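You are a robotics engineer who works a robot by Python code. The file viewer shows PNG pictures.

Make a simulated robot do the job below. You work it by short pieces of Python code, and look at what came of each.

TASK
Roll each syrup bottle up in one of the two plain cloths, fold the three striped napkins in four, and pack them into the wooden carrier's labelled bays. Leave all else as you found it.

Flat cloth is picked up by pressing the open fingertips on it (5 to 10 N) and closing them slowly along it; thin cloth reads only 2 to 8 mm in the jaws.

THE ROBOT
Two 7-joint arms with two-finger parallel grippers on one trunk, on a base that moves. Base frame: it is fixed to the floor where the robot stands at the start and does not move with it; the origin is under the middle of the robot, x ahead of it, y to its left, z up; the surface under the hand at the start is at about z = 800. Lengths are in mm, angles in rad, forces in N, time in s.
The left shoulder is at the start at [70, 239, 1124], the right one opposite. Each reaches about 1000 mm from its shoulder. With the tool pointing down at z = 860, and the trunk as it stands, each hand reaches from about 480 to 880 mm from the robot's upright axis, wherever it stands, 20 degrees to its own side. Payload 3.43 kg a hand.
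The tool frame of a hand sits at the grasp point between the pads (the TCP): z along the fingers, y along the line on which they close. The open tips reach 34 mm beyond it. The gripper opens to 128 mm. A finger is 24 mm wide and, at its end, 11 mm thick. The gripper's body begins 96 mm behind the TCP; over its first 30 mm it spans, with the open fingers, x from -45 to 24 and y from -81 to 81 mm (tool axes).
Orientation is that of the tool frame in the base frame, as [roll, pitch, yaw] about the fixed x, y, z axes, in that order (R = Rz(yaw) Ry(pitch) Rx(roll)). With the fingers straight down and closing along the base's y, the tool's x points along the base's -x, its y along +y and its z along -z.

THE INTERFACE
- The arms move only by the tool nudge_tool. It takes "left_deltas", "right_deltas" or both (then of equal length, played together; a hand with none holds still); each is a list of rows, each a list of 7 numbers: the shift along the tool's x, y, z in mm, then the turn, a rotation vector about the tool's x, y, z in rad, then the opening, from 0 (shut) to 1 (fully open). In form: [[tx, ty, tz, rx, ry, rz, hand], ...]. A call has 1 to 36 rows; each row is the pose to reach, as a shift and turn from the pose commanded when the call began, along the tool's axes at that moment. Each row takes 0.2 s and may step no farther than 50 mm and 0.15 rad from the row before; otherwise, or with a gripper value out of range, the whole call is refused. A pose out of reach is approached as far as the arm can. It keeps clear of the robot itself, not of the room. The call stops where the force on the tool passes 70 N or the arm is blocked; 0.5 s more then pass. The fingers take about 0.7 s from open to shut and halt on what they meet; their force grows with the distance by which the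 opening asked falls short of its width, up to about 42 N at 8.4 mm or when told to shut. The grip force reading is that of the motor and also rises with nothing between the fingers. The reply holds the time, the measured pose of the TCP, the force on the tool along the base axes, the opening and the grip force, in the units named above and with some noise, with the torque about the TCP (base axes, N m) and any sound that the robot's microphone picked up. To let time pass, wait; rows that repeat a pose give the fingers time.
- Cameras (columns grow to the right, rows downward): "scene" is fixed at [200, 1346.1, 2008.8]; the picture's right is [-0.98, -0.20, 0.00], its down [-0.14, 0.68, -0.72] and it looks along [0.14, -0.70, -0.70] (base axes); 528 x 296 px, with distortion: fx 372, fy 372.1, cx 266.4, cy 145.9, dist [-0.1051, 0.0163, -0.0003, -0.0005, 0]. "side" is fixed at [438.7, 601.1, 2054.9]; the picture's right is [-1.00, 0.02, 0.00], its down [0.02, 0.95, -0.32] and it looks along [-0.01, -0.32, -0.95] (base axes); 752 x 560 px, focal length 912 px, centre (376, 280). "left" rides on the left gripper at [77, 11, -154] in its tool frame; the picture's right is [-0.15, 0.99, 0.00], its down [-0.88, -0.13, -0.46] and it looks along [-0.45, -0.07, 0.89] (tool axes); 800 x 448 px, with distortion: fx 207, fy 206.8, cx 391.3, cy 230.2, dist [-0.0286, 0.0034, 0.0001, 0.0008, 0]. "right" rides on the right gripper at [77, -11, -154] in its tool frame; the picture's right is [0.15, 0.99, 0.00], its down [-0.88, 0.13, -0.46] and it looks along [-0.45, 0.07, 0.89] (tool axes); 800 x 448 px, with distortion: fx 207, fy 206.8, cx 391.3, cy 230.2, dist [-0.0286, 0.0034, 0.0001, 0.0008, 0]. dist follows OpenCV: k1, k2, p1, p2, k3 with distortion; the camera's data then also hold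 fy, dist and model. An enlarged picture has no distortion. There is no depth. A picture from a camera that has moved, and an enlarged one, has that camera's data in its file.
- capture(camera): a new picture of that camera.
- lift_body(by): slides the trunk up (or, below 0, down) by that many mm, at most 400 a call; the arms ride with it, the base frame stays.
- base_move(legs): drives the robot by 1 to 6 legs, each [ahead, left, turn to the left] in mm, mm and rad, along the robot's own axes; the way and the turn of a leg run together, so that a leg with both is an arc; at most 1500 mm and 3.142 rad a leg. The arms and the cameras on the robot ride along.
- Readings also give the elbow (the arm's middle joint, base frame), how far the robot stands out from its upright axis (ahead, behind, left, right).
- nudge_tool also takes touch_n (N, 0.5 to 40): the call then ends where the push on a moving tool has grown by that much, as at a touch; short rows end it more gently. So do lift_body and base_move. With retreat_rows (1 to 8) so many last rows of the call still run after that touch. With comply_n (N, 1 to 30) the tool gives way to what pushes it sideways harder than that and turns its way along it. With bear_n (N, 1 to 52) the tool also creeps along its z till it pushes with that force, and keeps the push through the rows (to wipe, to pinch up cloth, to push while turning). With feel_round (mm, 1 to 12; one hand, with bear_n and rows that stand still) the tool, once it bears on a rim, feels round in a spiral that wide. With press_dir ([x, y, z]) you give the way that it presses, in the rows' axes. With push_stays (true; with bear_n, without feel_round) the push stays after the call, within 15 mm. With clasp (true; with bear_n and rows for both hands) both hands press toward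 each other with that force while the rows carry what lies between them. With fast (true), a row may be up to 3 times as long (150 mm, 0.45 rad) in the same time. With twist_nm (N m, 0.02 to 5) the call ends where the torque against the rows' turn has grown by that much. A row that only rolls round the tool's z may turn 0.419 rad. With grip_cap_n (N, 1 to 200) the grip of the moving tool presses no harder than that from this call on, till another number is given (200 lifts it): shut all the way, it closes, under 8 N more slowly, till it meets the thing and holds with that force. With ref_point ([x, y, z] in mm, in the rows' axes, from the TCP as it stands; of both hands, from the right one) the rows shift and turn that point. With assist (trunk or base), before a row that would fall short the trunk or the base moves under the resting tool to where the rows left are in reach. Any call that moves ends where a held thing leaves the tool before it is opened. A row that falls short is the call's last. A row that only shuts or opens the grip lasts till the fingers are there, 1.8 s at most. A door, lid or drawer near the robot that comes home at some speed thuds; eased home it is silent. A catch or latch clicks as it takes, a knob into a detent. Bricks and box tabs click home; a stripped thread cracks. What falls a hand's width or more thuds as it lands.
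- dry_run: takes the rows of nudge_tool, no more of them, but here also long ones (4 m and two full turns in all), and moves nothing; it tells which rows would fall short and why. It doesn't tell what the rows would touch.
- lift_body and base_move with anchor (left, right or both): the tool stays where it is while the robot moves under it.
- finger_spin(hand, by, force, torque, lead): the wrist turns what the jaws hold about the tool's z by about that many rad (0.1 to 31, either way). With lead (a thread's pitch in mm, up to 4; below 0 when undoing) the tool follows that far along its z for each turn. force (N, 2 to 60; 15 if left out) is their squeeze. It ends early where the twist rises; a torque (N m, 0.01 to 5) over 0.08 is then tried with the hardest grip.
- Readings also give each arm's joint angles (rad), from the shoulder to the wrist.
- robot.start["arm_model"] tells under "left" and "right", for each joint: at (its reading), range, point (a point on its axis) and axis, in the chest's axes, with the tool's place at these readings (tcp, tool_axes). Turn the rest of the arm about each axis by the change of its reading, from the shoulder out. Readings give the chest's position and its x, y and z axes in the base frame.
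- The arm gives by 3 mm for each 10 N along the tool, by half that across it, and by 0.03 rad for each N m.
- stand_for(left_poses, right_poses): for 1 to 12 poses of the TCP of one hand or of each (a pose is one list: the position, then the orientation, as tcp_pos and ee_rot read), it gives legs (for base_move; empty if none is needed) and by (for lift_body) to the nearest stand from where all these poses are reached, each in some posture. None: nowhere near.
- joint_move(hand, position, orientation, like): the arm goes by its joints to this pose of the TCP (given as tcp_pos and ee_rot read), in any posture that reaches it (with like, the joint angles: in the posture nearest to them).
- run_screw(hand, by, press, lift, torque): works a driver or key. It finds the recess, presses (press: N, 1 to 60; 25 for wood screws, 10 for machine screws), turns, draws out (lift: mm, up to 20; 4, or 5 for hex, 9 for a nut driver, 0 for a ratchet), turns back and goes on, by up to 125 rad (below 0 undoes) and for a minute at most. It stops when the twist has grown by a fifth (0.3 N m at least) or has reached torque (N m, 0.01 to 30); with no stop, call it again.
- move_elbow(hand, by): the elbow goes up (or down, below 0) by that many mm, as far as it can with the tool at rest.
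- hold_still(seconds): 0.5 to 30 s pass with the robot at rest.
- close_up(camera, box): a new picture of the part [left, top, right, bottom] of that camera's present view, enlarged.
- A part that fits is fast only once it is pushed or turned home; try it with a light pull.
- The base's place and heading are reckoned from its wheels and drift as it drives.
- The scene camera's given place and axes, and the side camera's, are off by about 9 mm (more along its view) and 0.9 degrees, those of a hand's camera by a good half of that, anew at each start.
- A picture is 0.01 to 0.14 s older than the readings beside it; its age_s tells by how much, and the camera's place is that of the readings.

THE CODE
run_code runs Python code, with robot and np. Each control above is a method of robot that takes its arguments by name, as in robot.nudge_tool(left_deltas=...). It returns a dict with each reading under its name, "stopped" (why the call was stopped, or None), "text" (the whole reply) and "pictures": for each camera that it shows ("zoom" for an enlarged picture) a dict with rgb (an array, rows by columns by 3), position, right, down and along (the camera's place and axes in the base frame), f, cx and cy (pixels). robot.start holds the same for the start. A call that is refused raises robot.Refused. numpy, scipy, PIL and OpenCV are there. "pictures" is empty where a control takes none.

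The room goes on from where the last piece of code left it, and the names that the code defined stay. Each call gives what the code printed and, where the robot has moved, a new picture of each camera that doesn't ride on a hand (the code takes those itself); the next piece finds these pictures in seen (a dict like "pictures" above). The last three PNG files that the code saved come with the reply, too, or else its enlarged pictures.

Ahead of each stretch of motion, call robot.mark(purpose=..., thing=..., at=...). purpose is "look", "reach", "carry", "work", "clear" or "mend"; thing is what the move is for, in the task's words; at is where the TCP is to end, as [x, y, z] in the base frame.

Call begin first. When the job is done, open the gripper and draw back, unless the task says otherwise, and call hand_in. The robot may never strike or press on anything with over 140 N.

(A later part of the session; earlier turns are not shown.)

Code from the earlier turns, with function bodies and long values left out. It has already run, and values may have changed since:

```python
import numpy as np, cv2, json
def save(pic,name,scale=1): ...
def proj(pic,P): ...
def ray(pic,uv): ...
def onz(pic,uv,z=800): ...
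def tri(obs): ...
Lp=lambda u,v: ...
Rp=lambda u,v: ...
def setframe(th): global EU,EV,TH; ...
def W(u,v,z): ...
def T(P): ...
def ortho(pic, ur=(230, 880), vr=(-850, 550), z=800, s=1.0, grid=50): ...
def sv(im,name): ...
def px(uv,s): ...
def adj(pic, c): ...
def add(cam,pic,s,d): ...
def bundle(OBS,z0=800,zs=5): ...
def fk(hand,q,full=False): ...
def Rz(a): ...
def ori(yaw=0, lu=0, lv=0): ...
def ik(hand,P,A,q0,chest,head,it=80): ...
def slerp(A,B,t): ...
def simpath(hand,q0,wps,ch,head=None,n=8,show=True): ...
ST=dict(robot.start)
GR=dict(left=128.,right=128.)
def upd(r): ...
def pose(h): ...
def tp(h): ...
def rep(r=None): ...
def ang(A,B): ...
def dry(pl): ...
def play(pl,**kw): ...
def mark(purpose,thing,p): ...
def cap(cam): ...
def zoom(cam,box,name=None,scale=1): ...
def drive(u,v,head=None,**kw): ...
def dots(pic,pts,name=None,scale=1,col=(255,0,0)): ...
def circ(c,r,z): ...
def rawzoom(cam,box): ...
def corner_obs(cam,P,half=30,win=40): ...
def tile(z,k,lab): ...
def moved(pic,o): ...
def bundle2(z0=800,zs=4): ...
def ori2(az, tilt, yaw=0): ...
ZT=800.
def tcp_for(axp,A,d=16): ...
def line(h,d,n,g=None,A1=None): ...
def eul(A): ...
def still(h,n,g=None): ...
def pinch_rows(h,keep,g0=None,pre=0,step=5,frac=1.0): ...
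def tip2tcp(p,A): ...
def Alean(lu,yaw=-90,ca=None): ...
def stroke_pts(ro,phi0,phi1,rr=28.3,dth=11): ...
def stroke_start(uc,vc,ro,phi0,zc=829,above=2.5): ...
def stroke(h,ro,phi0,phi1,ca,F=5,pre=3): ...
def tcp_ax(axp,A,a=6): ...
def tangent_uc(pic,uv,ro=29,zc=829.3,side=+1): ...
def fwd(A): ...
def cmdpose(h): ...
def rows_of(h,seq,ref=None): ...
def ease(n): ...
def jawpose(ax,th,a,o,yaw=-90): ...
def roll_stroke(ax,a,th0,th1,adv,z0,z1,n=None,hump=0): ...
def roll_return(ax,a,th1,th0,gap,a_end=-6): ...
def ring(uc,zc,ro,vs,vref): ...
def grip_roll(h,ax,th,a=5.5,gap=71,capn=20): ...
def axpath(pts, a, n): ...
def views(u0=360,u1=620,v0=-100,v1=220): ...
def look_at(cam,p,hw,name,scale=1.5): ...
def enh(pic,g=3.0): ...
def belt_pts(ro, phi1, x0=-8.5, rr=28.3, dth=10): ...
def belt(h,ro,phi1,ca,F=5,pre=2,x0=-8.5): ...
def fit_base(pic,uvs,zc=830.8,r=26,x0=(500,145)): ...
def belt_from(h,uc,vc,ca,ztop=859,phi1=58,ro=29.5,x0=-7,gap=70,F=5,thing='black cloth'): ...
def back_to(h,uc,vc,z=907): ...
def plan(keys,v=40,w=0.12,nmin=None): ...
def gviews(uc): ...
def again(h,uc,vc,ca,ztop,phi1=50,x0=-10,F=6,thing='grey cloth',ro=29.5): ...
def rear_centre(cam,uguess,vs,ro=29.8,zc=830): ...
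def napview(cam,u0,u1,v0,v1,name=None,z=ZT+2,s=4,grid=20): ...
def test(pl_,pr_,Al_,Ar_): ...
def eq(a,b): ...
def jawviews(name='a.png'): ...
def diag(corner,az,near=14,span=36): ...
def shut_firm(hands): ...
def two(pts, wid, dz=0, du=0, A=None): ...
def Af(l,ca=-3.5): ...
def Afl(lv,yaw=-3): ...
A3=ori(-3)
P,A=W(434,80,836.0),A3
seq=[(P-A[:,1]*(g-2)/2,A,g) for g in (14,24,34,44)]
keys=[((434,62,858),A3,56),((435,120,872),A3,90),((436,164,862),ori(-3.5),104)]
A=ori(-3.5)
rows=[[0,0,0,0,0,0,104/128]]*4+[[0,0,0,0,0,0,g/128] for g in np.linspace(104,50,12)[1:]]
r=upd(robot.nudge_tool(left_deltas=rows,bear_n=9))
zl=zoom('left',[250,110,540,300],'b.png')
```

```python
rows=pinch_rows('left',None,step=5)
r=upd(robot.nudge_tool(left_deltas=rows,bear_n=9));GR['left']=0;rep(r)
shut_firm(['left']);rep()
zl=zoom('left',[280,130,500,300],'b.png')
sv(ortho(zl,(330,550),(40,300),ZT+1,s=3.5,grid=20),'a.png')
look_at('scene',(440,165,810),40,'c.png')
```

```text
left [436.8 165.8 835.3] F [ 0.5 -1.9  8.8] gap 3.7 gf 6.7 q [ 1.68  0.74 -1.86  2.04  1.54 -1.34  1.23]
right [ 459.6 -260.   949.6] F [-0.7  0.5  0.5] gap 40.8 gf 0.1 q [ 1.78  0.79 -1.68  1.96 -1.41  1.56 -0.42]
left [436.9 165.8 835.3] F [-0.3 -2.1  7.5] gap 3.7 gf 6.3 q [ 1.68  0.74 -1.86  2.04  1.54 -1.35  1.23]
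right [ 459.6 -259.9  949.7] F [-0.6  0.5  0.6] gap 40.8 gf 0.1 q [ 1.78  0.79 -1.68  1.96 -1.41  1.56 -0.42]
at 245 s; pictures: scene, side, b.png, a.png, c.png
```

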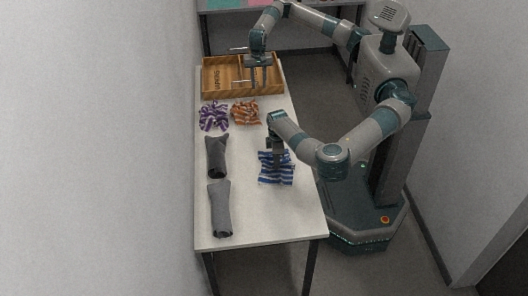

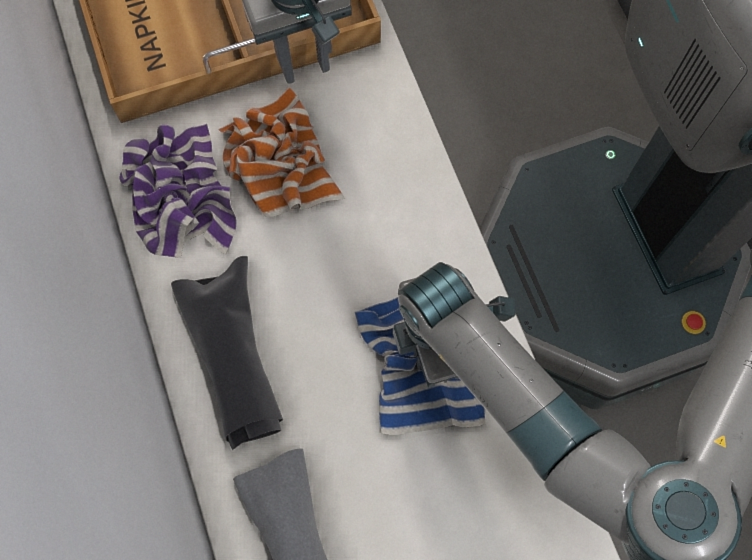

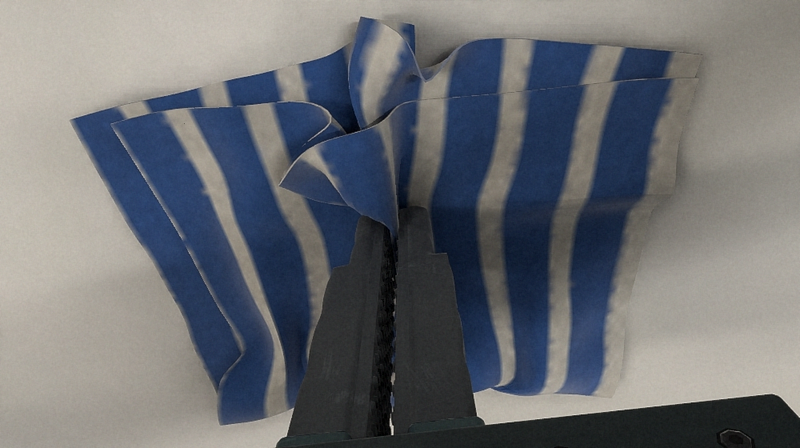

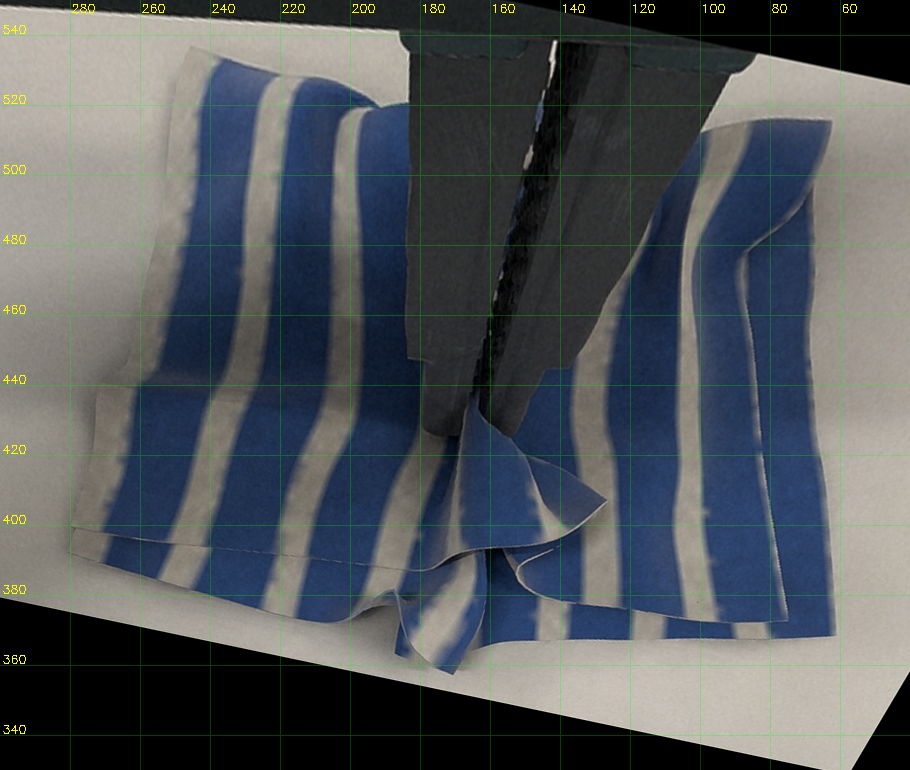

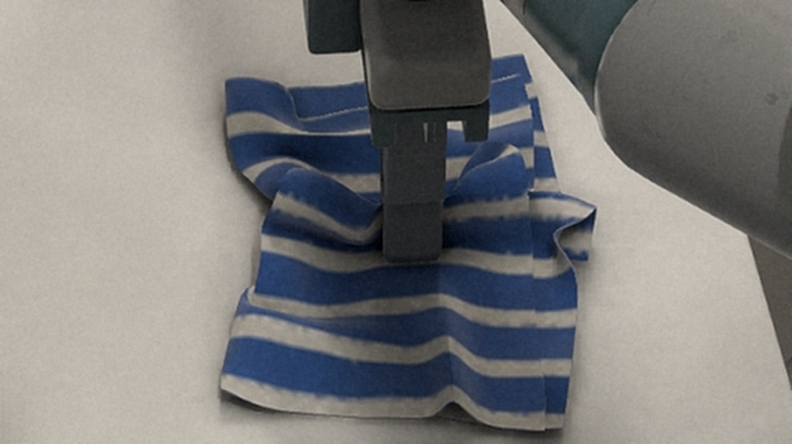

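```python
print(r['text'][:1500]);print(ST['text'][:1500])
zl=zoom('left',[350,180,430,260],'b.png')
look_at('side',(460,165,820),70,'c.png')
```

```text
time: 244.4
left_tcp_pos: [361.6, 295.8, 835.3]
left_ee_rot: [-3.142, 0.003, -2.878]
left_wrist_force: [1.1, -1.6, 8.8]
left_mean force: [0.41, -1.04, 9.03]
left_wrist_torque: [-0.02, 0.15, 0.02]
left_finger_gap: 3.7
left_gripper_force: 6.7
left_joint angles: [1.681, 0.742, -1.855, 2.042, 1.543, -1.344, 1.234]
left_elbow: [146.0, 547.0, 1147.0]
right_tcp_pos: [518.3, -100.7, 949.6]
right_ee_rot: [3.141, -0.003, 1.897]
right_wrist_force: [-0.8, 0.3, 0.5]
right_mean force: [-0.74, 0.31, 0.49]
right_wrist_torque: [-0.04, -0.14, -0.01]
right_finger_gap: 40.8
right_gripper_force: 0.1
right_joint angles: [1.785, 0.794, -1.676, 1.96, -1.414, 1.555, -0.417]
right_elbow: [454.0, -434.0, 1184.0]
left joints allow a turn about the tool's z of: [4.189, -1.745]
trunk travel left (down, up): [-599.0, 341.0]
robot x, y, heading: [-80.8, -58.9, 0.328]
stands out: [620.0, 300.0, 580.0, 600.0]
chest position: [-76.6, -60.8, 1119.8]
chest axes: [[0.9484, 0.3171, -0.0015], [-0.3171, 0.9484, 0.0003], [0.0016, 0.0002, 1.0]]
time: 244.9
left_tcp_pos: [361.7, 295.9, 835.3]
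left_ee_rot: [-3.142, 0.003, -2.878]
left_wrist_force: [0.4, -2.1, 7.5]
left_wrist_torque: [0.02, 0.16, 0.02]
left_finger_gap: 3.7
left_gripper_force: 6.3
left_joint angles: [1.681, 0.742, -1.855, 2.04, 1.543, -1.346, 1.232]
left_elbow: [146.0, 547.0, 1146.0]
right_tcp_pos: [518.3, -100.6, 949.7]
right_ee_rot: [3.141, -0.003, 1.897]
right_wrist_force: [-0.7, 0.3, 0.6]
right_wrist_torque: [-0.05, -0.12, -0.01]
right_finger_gap: 40.8
right_gripper_force: 0.1
right_joint angles: [1.785, 0.794, -1.676, 1.96, -1.414, 1.555, -0.417]
right_elbow: [454.0, -434.0, 1184.0]
left joints allow a turn about the tool's z of: [4.189, -1.745]
trunk travel left (down, up): [-599.0, 341.0]
robot x, y, heading: [-80.8, -58.9, 0.328]
stands out: [620.0, 300.0, 580.0, 600.0]
chest position: [-76.6, -60.7, 1119.8]
chest axes: [[0.9484, 0.3172, -0.0016], [-0.3172, 0.9484, 0.0003], [0.0016, 0.0002, 1.0]]
at 245 s; pictures: b.png, c.png
```

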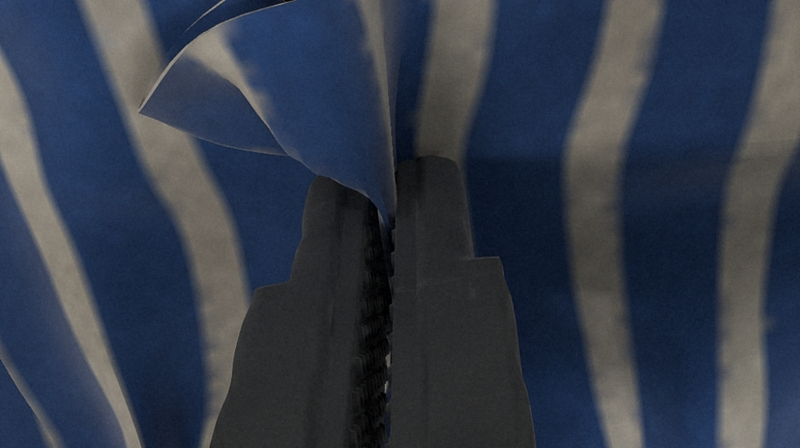

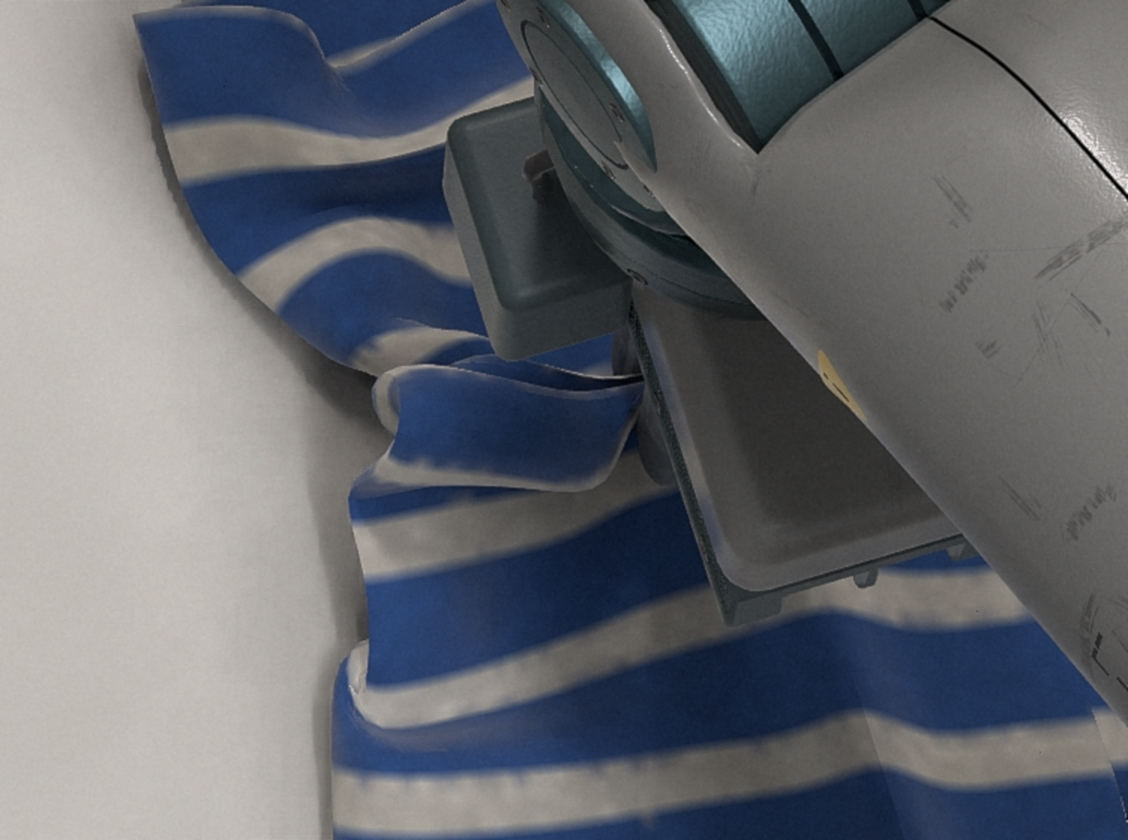

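```python
mark('work','blue striped napkin',(436,250,835))
A=ori(-3.5)
r=play(plan({'left':[((437,166,845),A,0),((437,166,885),A,0)]},v=14));rep(r)
zl=zoom('left',[280,130,500,300],'b.png')
look_at('scene',(440,165,830),40,'c.png')
```

```text
left [436.5 166.6 883.7] F [ 0.5 -0.6 -0.3] gap 3.5 gf 5.7 q [ 1.75  0.75 -1.8   2.05  1.64 -1.42  1.22]
right [ 459.9 -259.5  949.9] F [-0.6  0.1  0.7] gap 40.8 gf 0.1 q [ 1.78  0.79 -1.68  1.96 -1.41  1.56 -0.42]
at 247 s; pictures: scene, side, b.png, c.png
```

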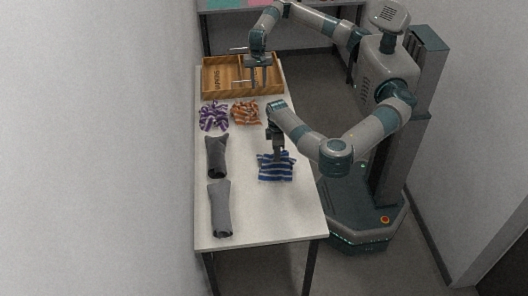

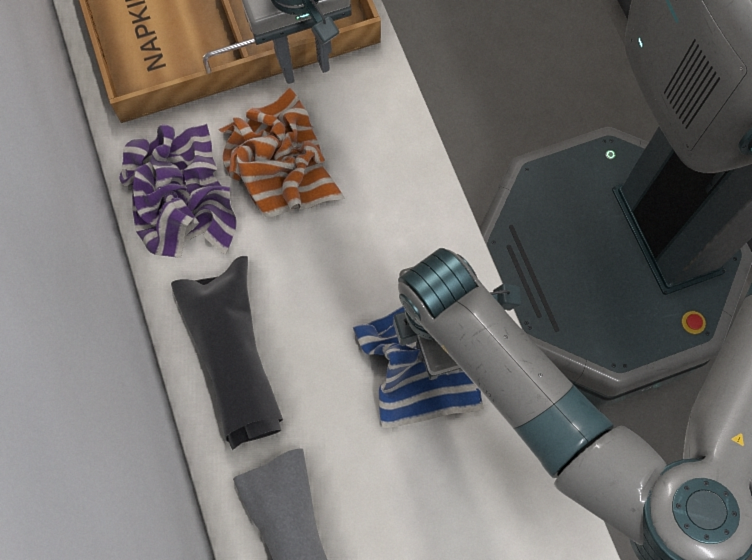

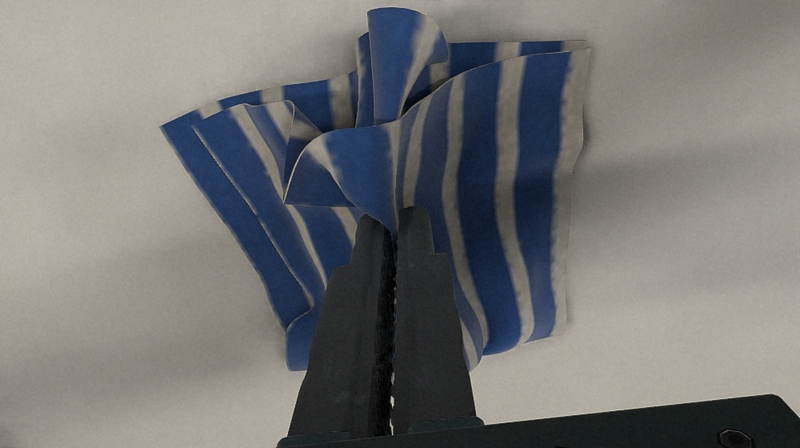

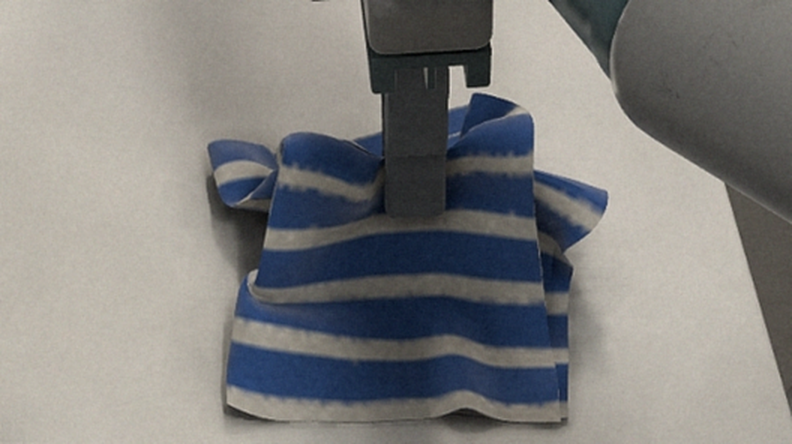

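```python
r=play(plan({'left':[((437,166,950),A,0)]},v=18));rep(r)
zl=zoom('left',[280,130,500,300],'b.png')
look_at('scene',(440,165,860),40,'c.png')
zR=look_at('right',(440,165,860),70,'a.png')
```

```text
left [436.8 165.9 950. ] F [ 1.2 -0.5  0. ] gap 3.5 gf 6.2 q [ 1.85  0.75 -1.75  2.04  1.75 -1.49  1.19]
right [ 459.9 -259.5  949.7] F [-0.5  0.2  0.5] gap 40.8 gf 0.0 q [ 1.78  0.79 -1.68  1.96 -1.42  1.56 -0.42]
at 249 s; pictures: scene, side, b.png, c.png, a.png
```

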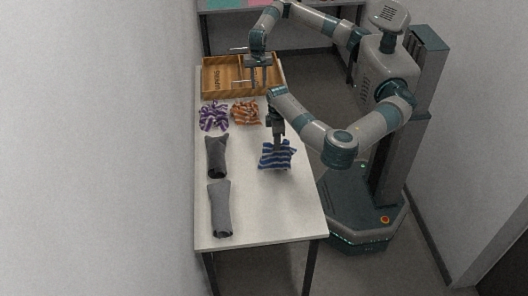

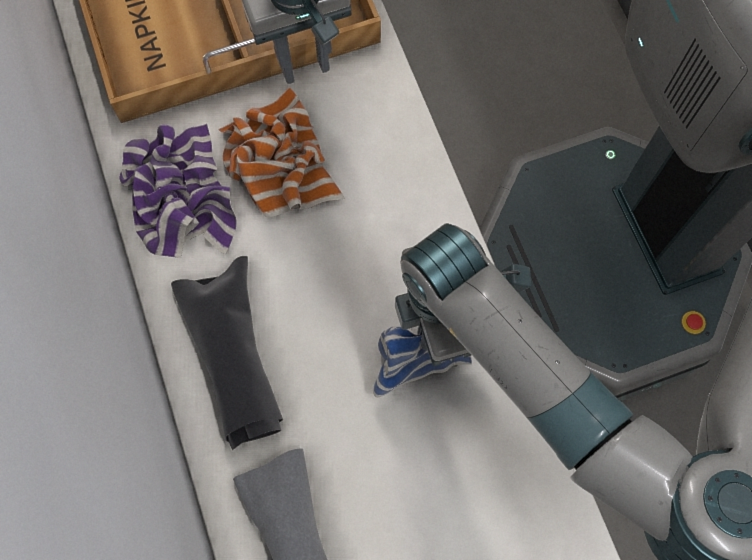

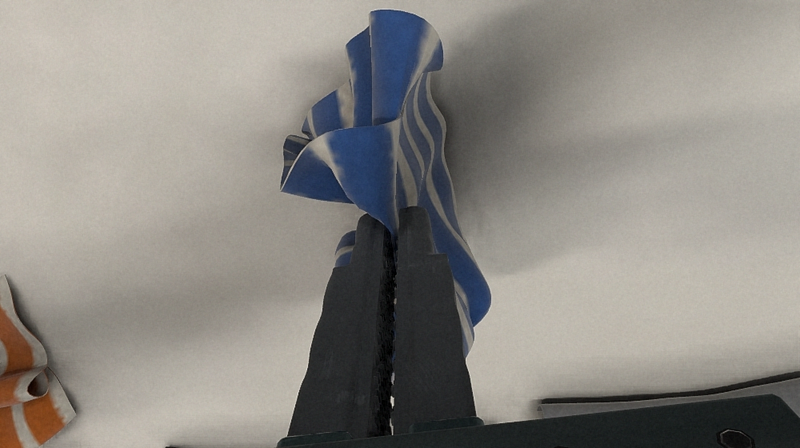

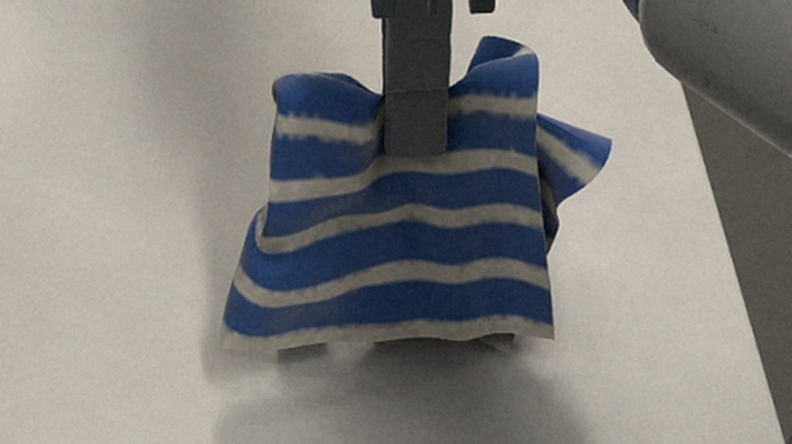

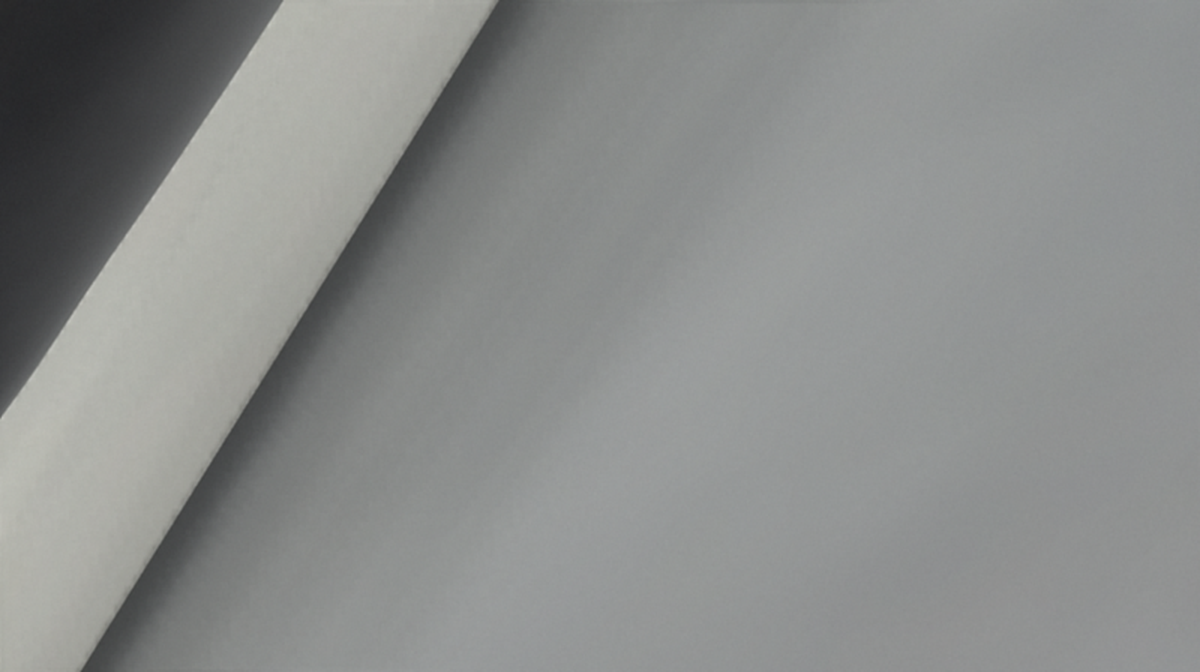

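```python
def Av(lv,yaw=0): return Rz(np.radians(yaw))@ori(0,0,lv)
pts=[((437,250,922),0,-2),((436,335,916),0,0),((436,345,903),-4,0),((436,318,884),-12,0),((436,277,850),-25,0),((436,240,820),-36,0),((436,224,812),-40,0)]
keys=[(tip2tcp(p,Av(l,y)),Av(l,y),0) for p,l,y in pts]
pl=plan({'left':keys},v=22,w=0.1)
d=dry(pl);print(d['text'][:300]);print(len(pl['left']))
if 'every row' in d['text']:
    mark('work','blue striped napkin',keys[-1][0])
    r=play(pl);rep(r)
    zl=zoom('left',[280,130,500,300],'b.png')
    look_at('scene',(440,260,810),40,'c.png')
    napview('side',330,550,130,380,'a.png',s=3.5,grid=20)
```

```text
18 rows; every row is in reach
every row is in reach
18
left [436.4 202.3 838.6] F [ 2.3  0.3 -2.5] gap 3.5 gf 4.9 q [ 1.74  0.4  -2.08  1.93  1.52 -1.79  1.5 ]
right [ 459.9 -259.6  949.8] F [-0.7  0.5  0.6] gap 40.8 gf 0.0 q [ 1.78  0.79 -1.68  1.96 -1.41  1.56 -0.42]
at 253 s; pictures: scene, side, b.png, c.png, a.png
```

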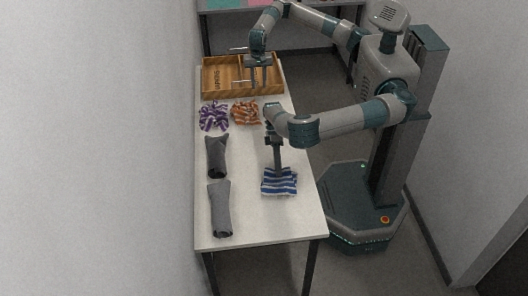

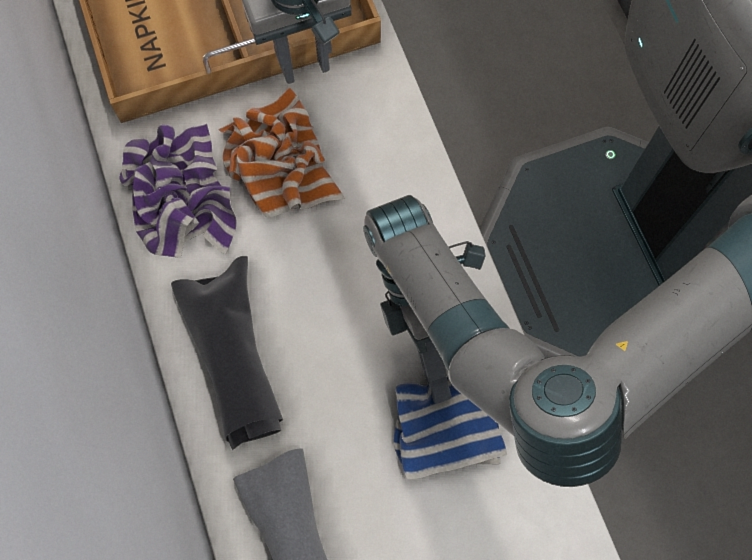

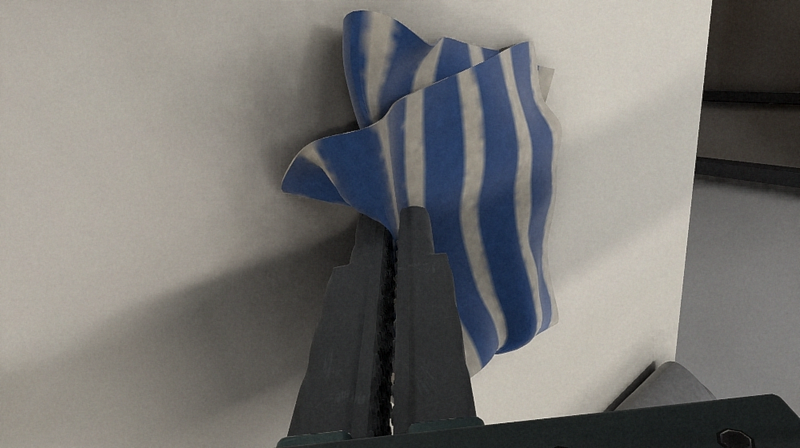

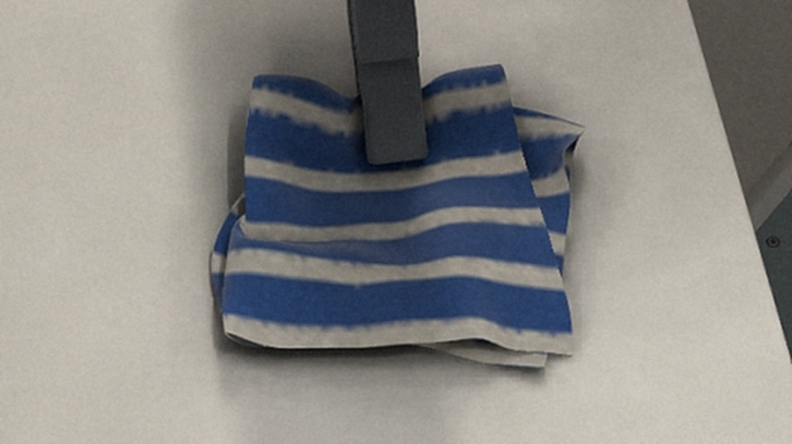

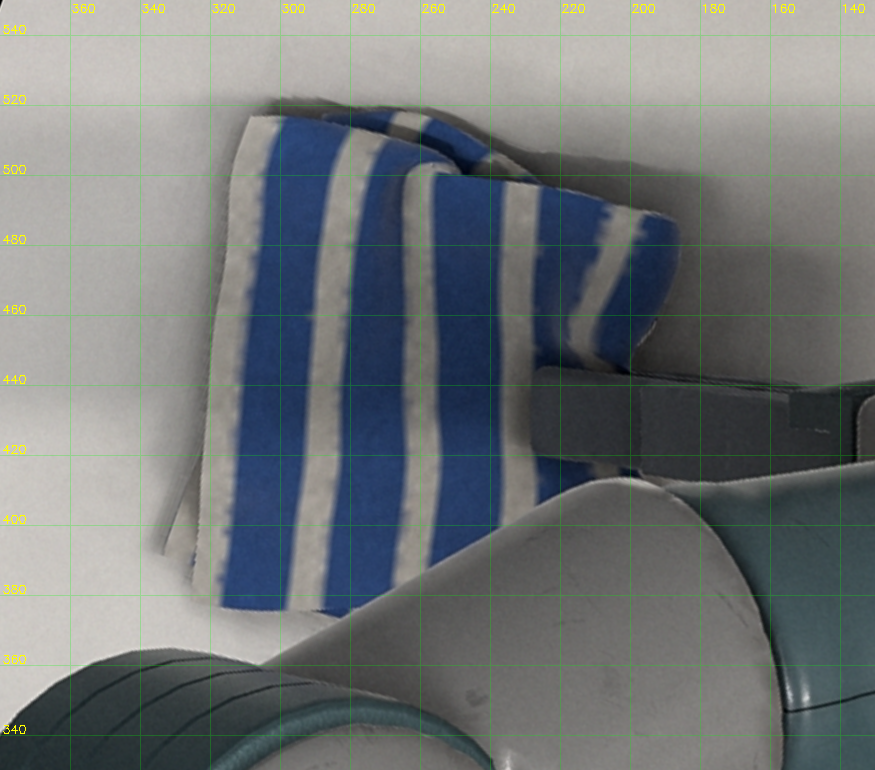

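```python
mark('clear','blue striped napkin',(440,110,900))
P,A=pose('left')
up=A[:,1]*np.sign(A[2,1])
seq=[(P+up*(g-3)/2,A,g) for g in (16,28,40)]
r=play({'left':seq})
zl=zoom('left',[280,130,500,300],'a.png')
p=tp('left')
keys=[((p[0],p[1]-30,p[2]+3),A,44),((p[0],p[1]-70,p[2]+14),A,44),((440,105,905),Av(-25),44)]
r=play(plan({'left':keys},v=22));rep(r)
zl=zoom('left',[300,110,560,300],'b.png')
look_at('scene',(440,250,810),36,'c.png')
```

```text
left [440.6 105.1 904.5] F [ 0.1  0.1 -0.7] gap 43.3 gf 0.0 q [ 1.85  0.34 -1.93  1.9   1.7  -1.69  1.49]
right [ 459.9 -259.9  949.7] F [-0.7  0.7  0.6] gap 40.8 gf 0.1 q [ 1.79  0.79 -1.68  1.96 -1.41  1.56 -0.42]
at 257 s; pictures: scene, side, a.png, b.png, c.png
```

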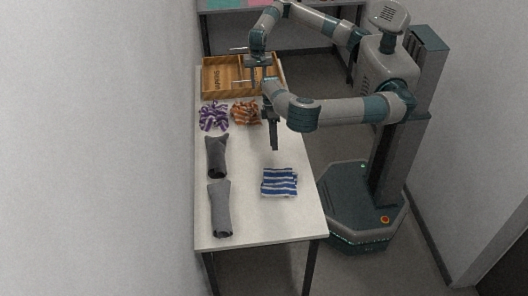

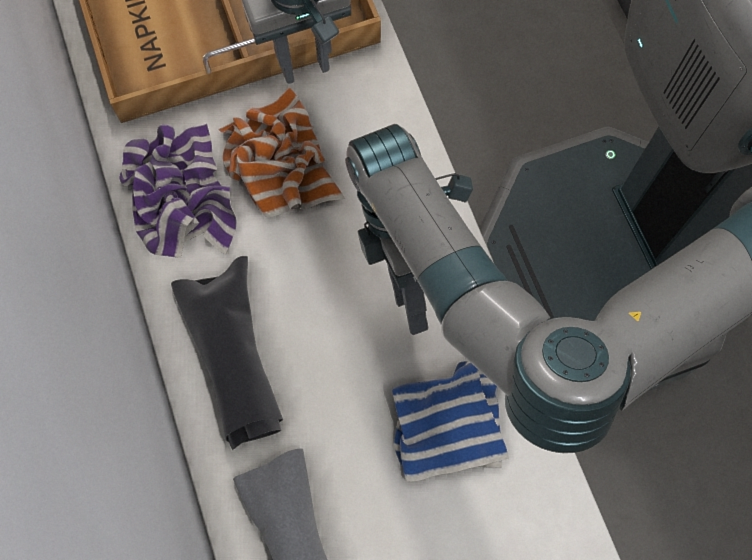

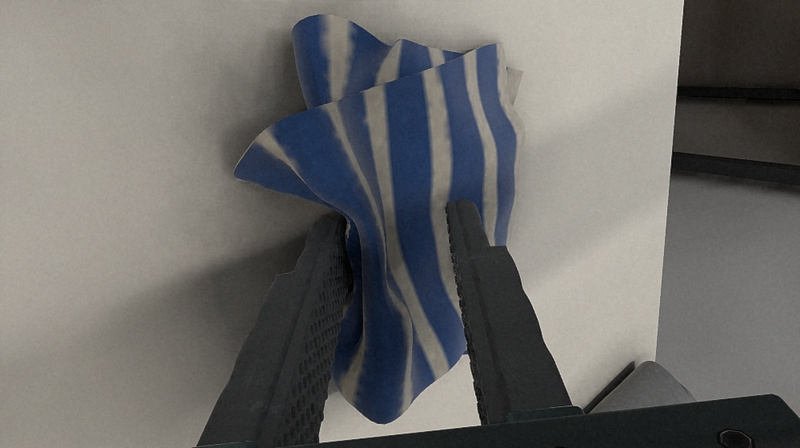

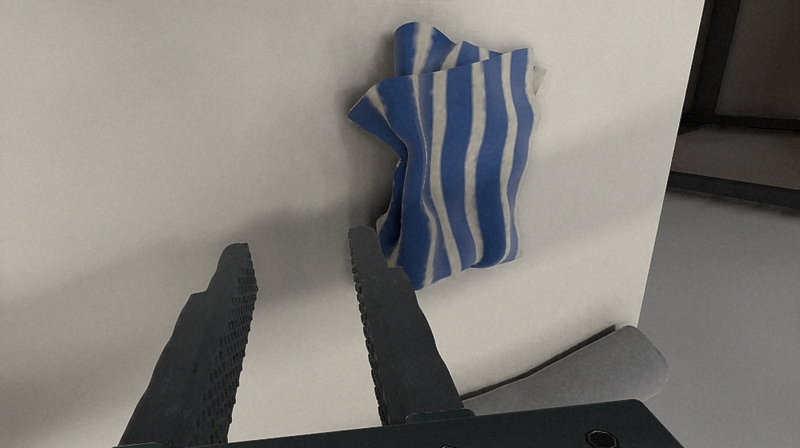

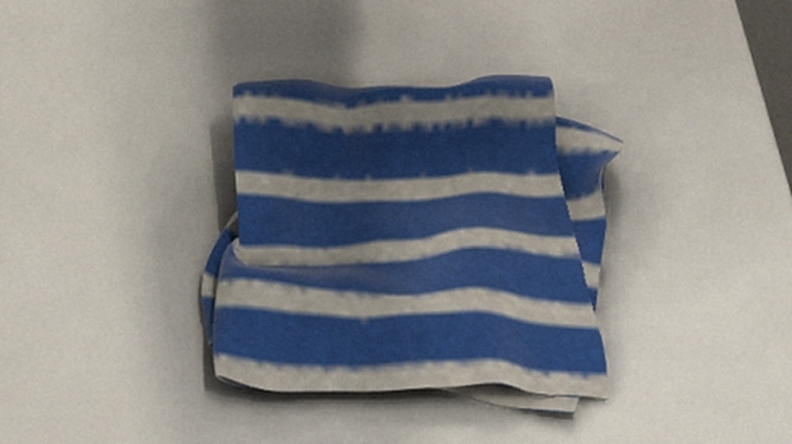

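```python
napview('side',330,550,140,380,'a.png',s=3.5,grid=20)
zl=zoom('left',[400,115,500,240],'b.png')
napview('side',420,790,-340,-40,'c.png',s=3.2,grid=20)
```

```text
at 257 s; pictures: a.png, b.png, c.png
```

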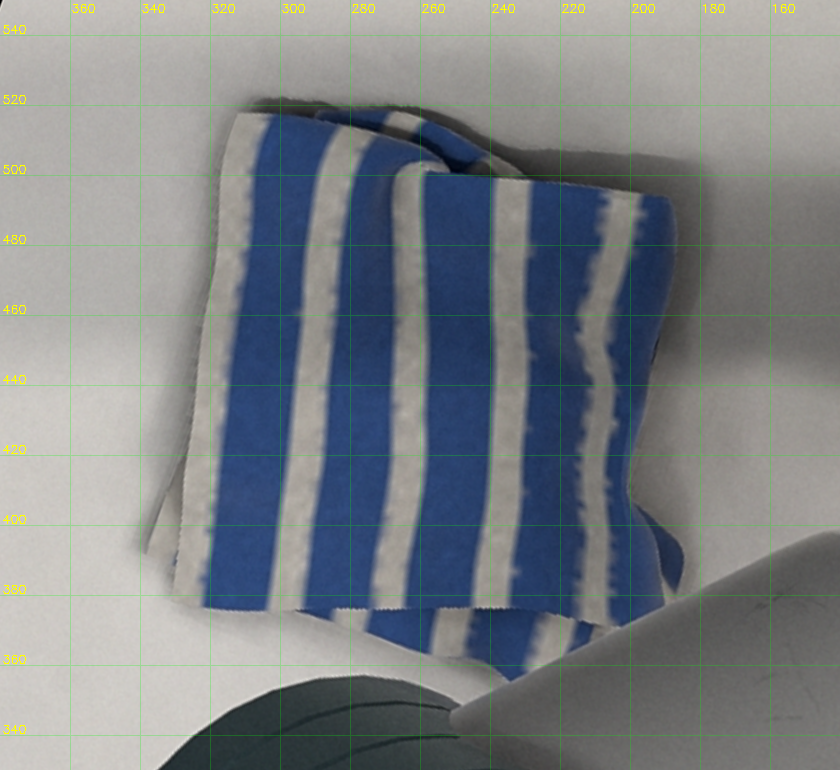

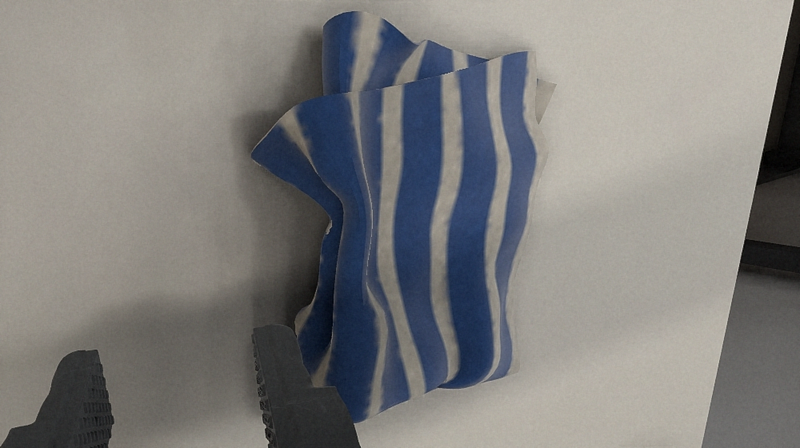

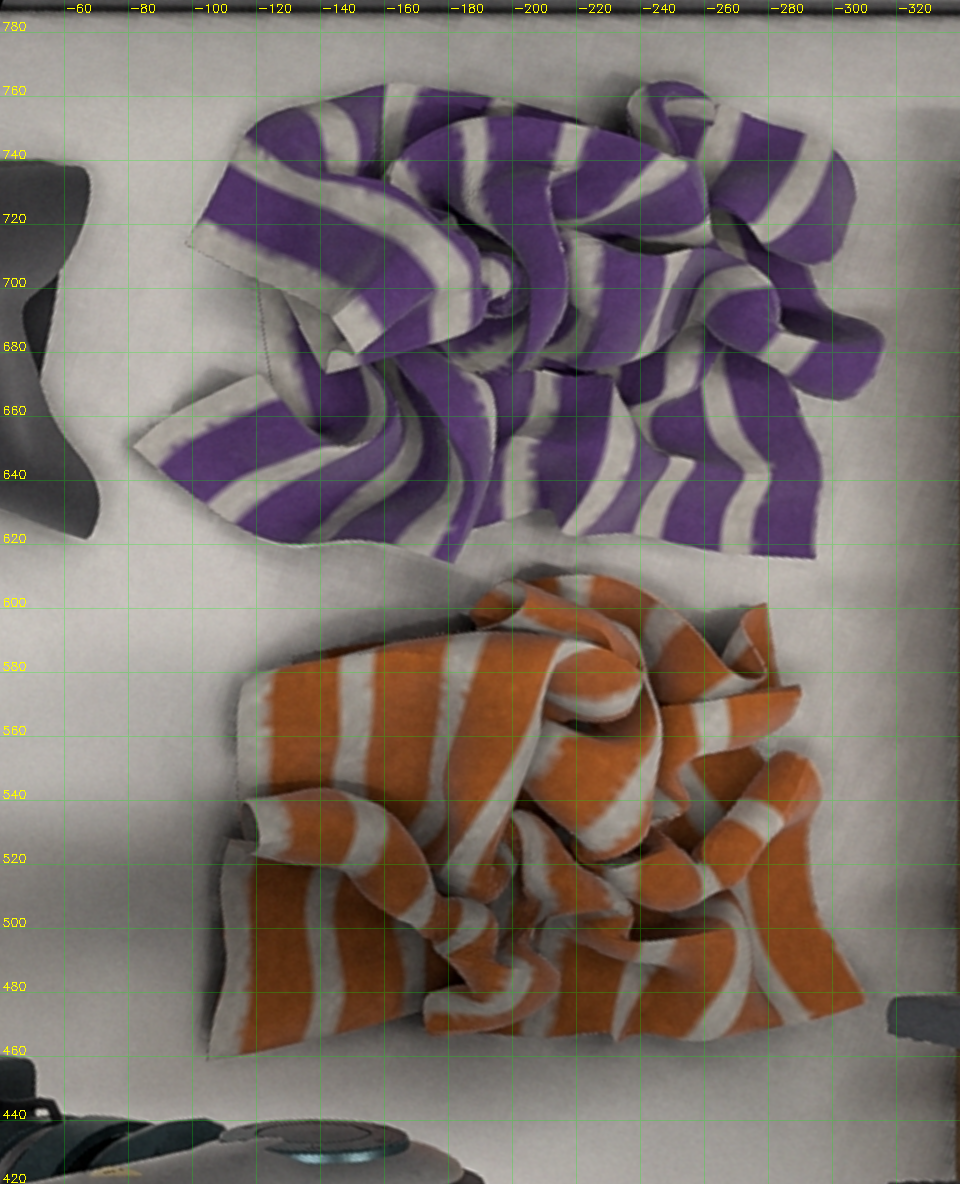

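```python
napview('right',430,600,-340,-80,'a.png',s=4.5,grid=20)
look_at('right',(490,-280,805),45,'b.png',1.2)
look_at('right',(490,-130,805),55,'c.png',1.2)
```

```text
at 257 s; pictures: a.png, b.png, c.png
```

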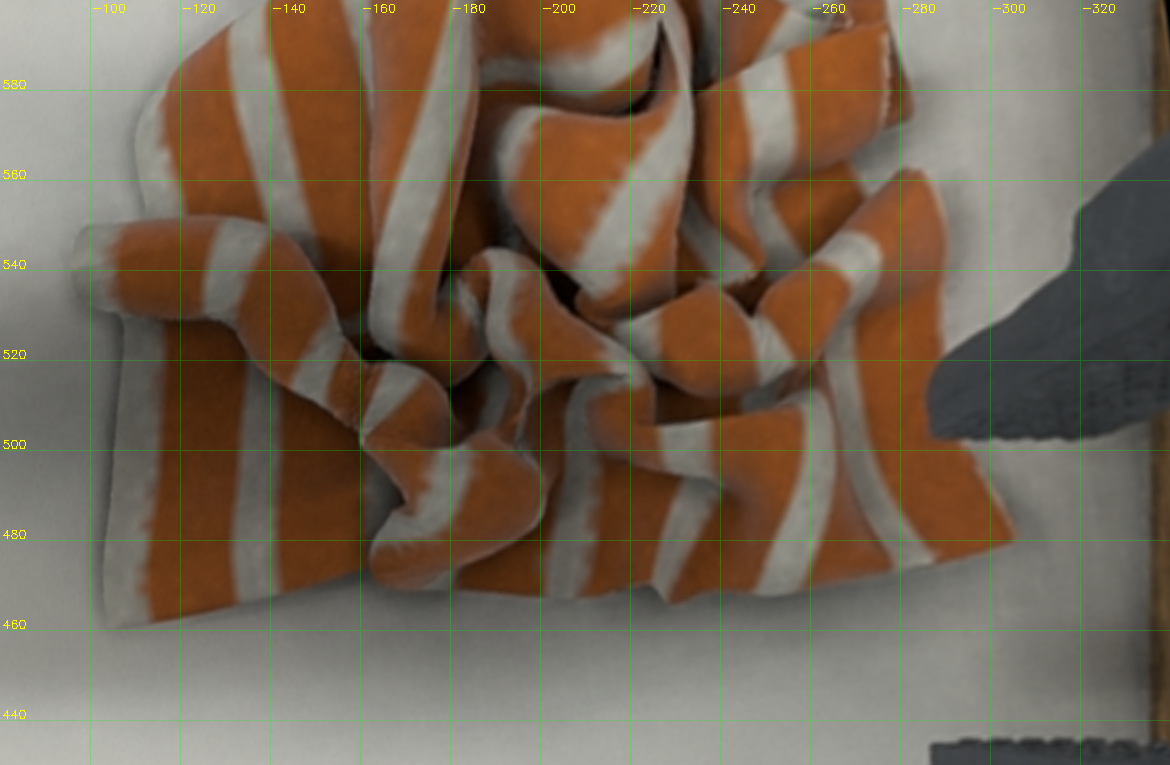

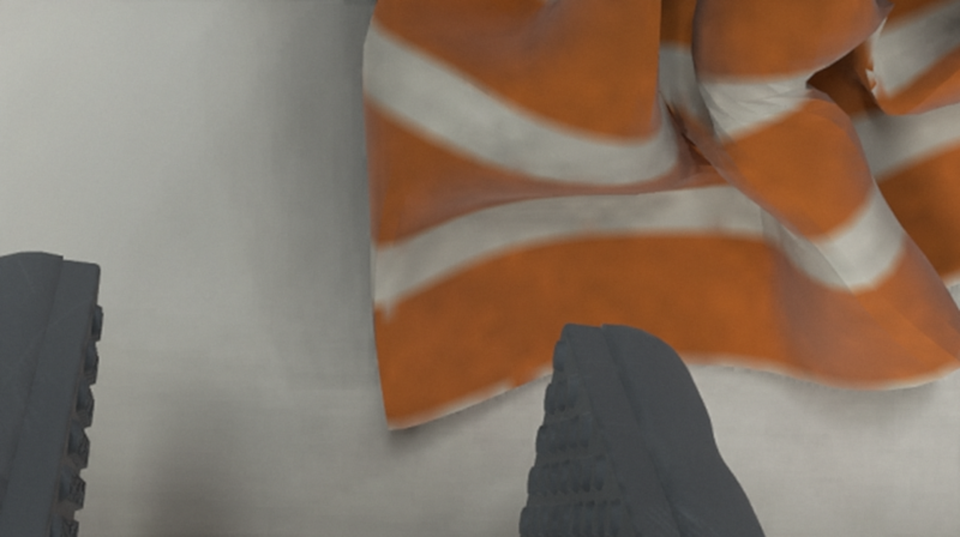

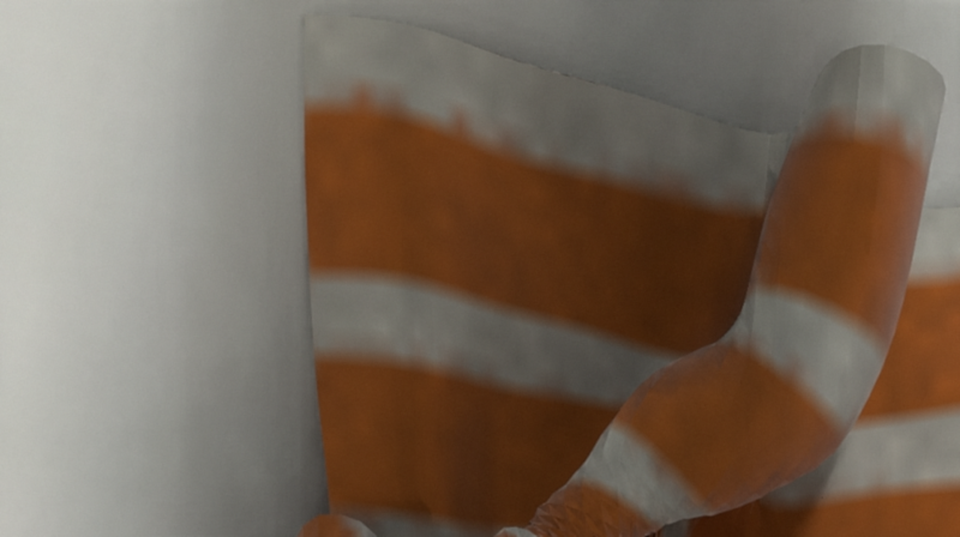

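```python
AL=ori(-93);AR=ori(-76)
pL=(495.5,-119.5);pR=(506,-283.7)
mark('reach','orange striped napkin',(*pL,835))
pl=plan({'left':[((465,10,925),slerp(pose('left')[1],AL,0.5),43),((492,-108,895),AL,42),((*pL,862),AL,42)],
         'right':[((478,-270,932),slerp(pose('right')[1],AR,0.5),41),((503,-282,893),AR,41),((*pR,862),AR,41)]},v=30,w=0.13)
d=dry(pl);print(d['text'][:300])
if 'every row' in d['text']:
    r=play(pl);rep(r)
    zl=zoom('left',[310,150,480,290]);zr=zoom('right',[310,150,480,290])
    sv(np.hstack([zl['rgb'],zr['rgb']]).astype(np.uint8),'a.png')
    sv(np.hstack([ortho(zl,(440,560),(-170,-70),ZT+1,s=6,grid=10),ortho(zr,(440,560),(-330,-230),ZT+1,s=6,grid=10)]),'b.png')
```

```text
17 rows; every row is in reach
every row is in reach
left [ 495.1 -119.5  862.7] F [ 1.   0.1 -0.2] gap 43.3 gf 0.0 q [ 1.64  0.08 -1.71  1.49  1.65 -1.43 -0.22]
right [ 505.7 -283.8  861.8] F [-0.6  0.7  0.9] gap 40.8 gf 0.1 q [ 1.65  0.78 -1.73  1.82 -1.55  1.45 -0.78]
at 261 s; pictures: scene, side, a.png, b.png
```

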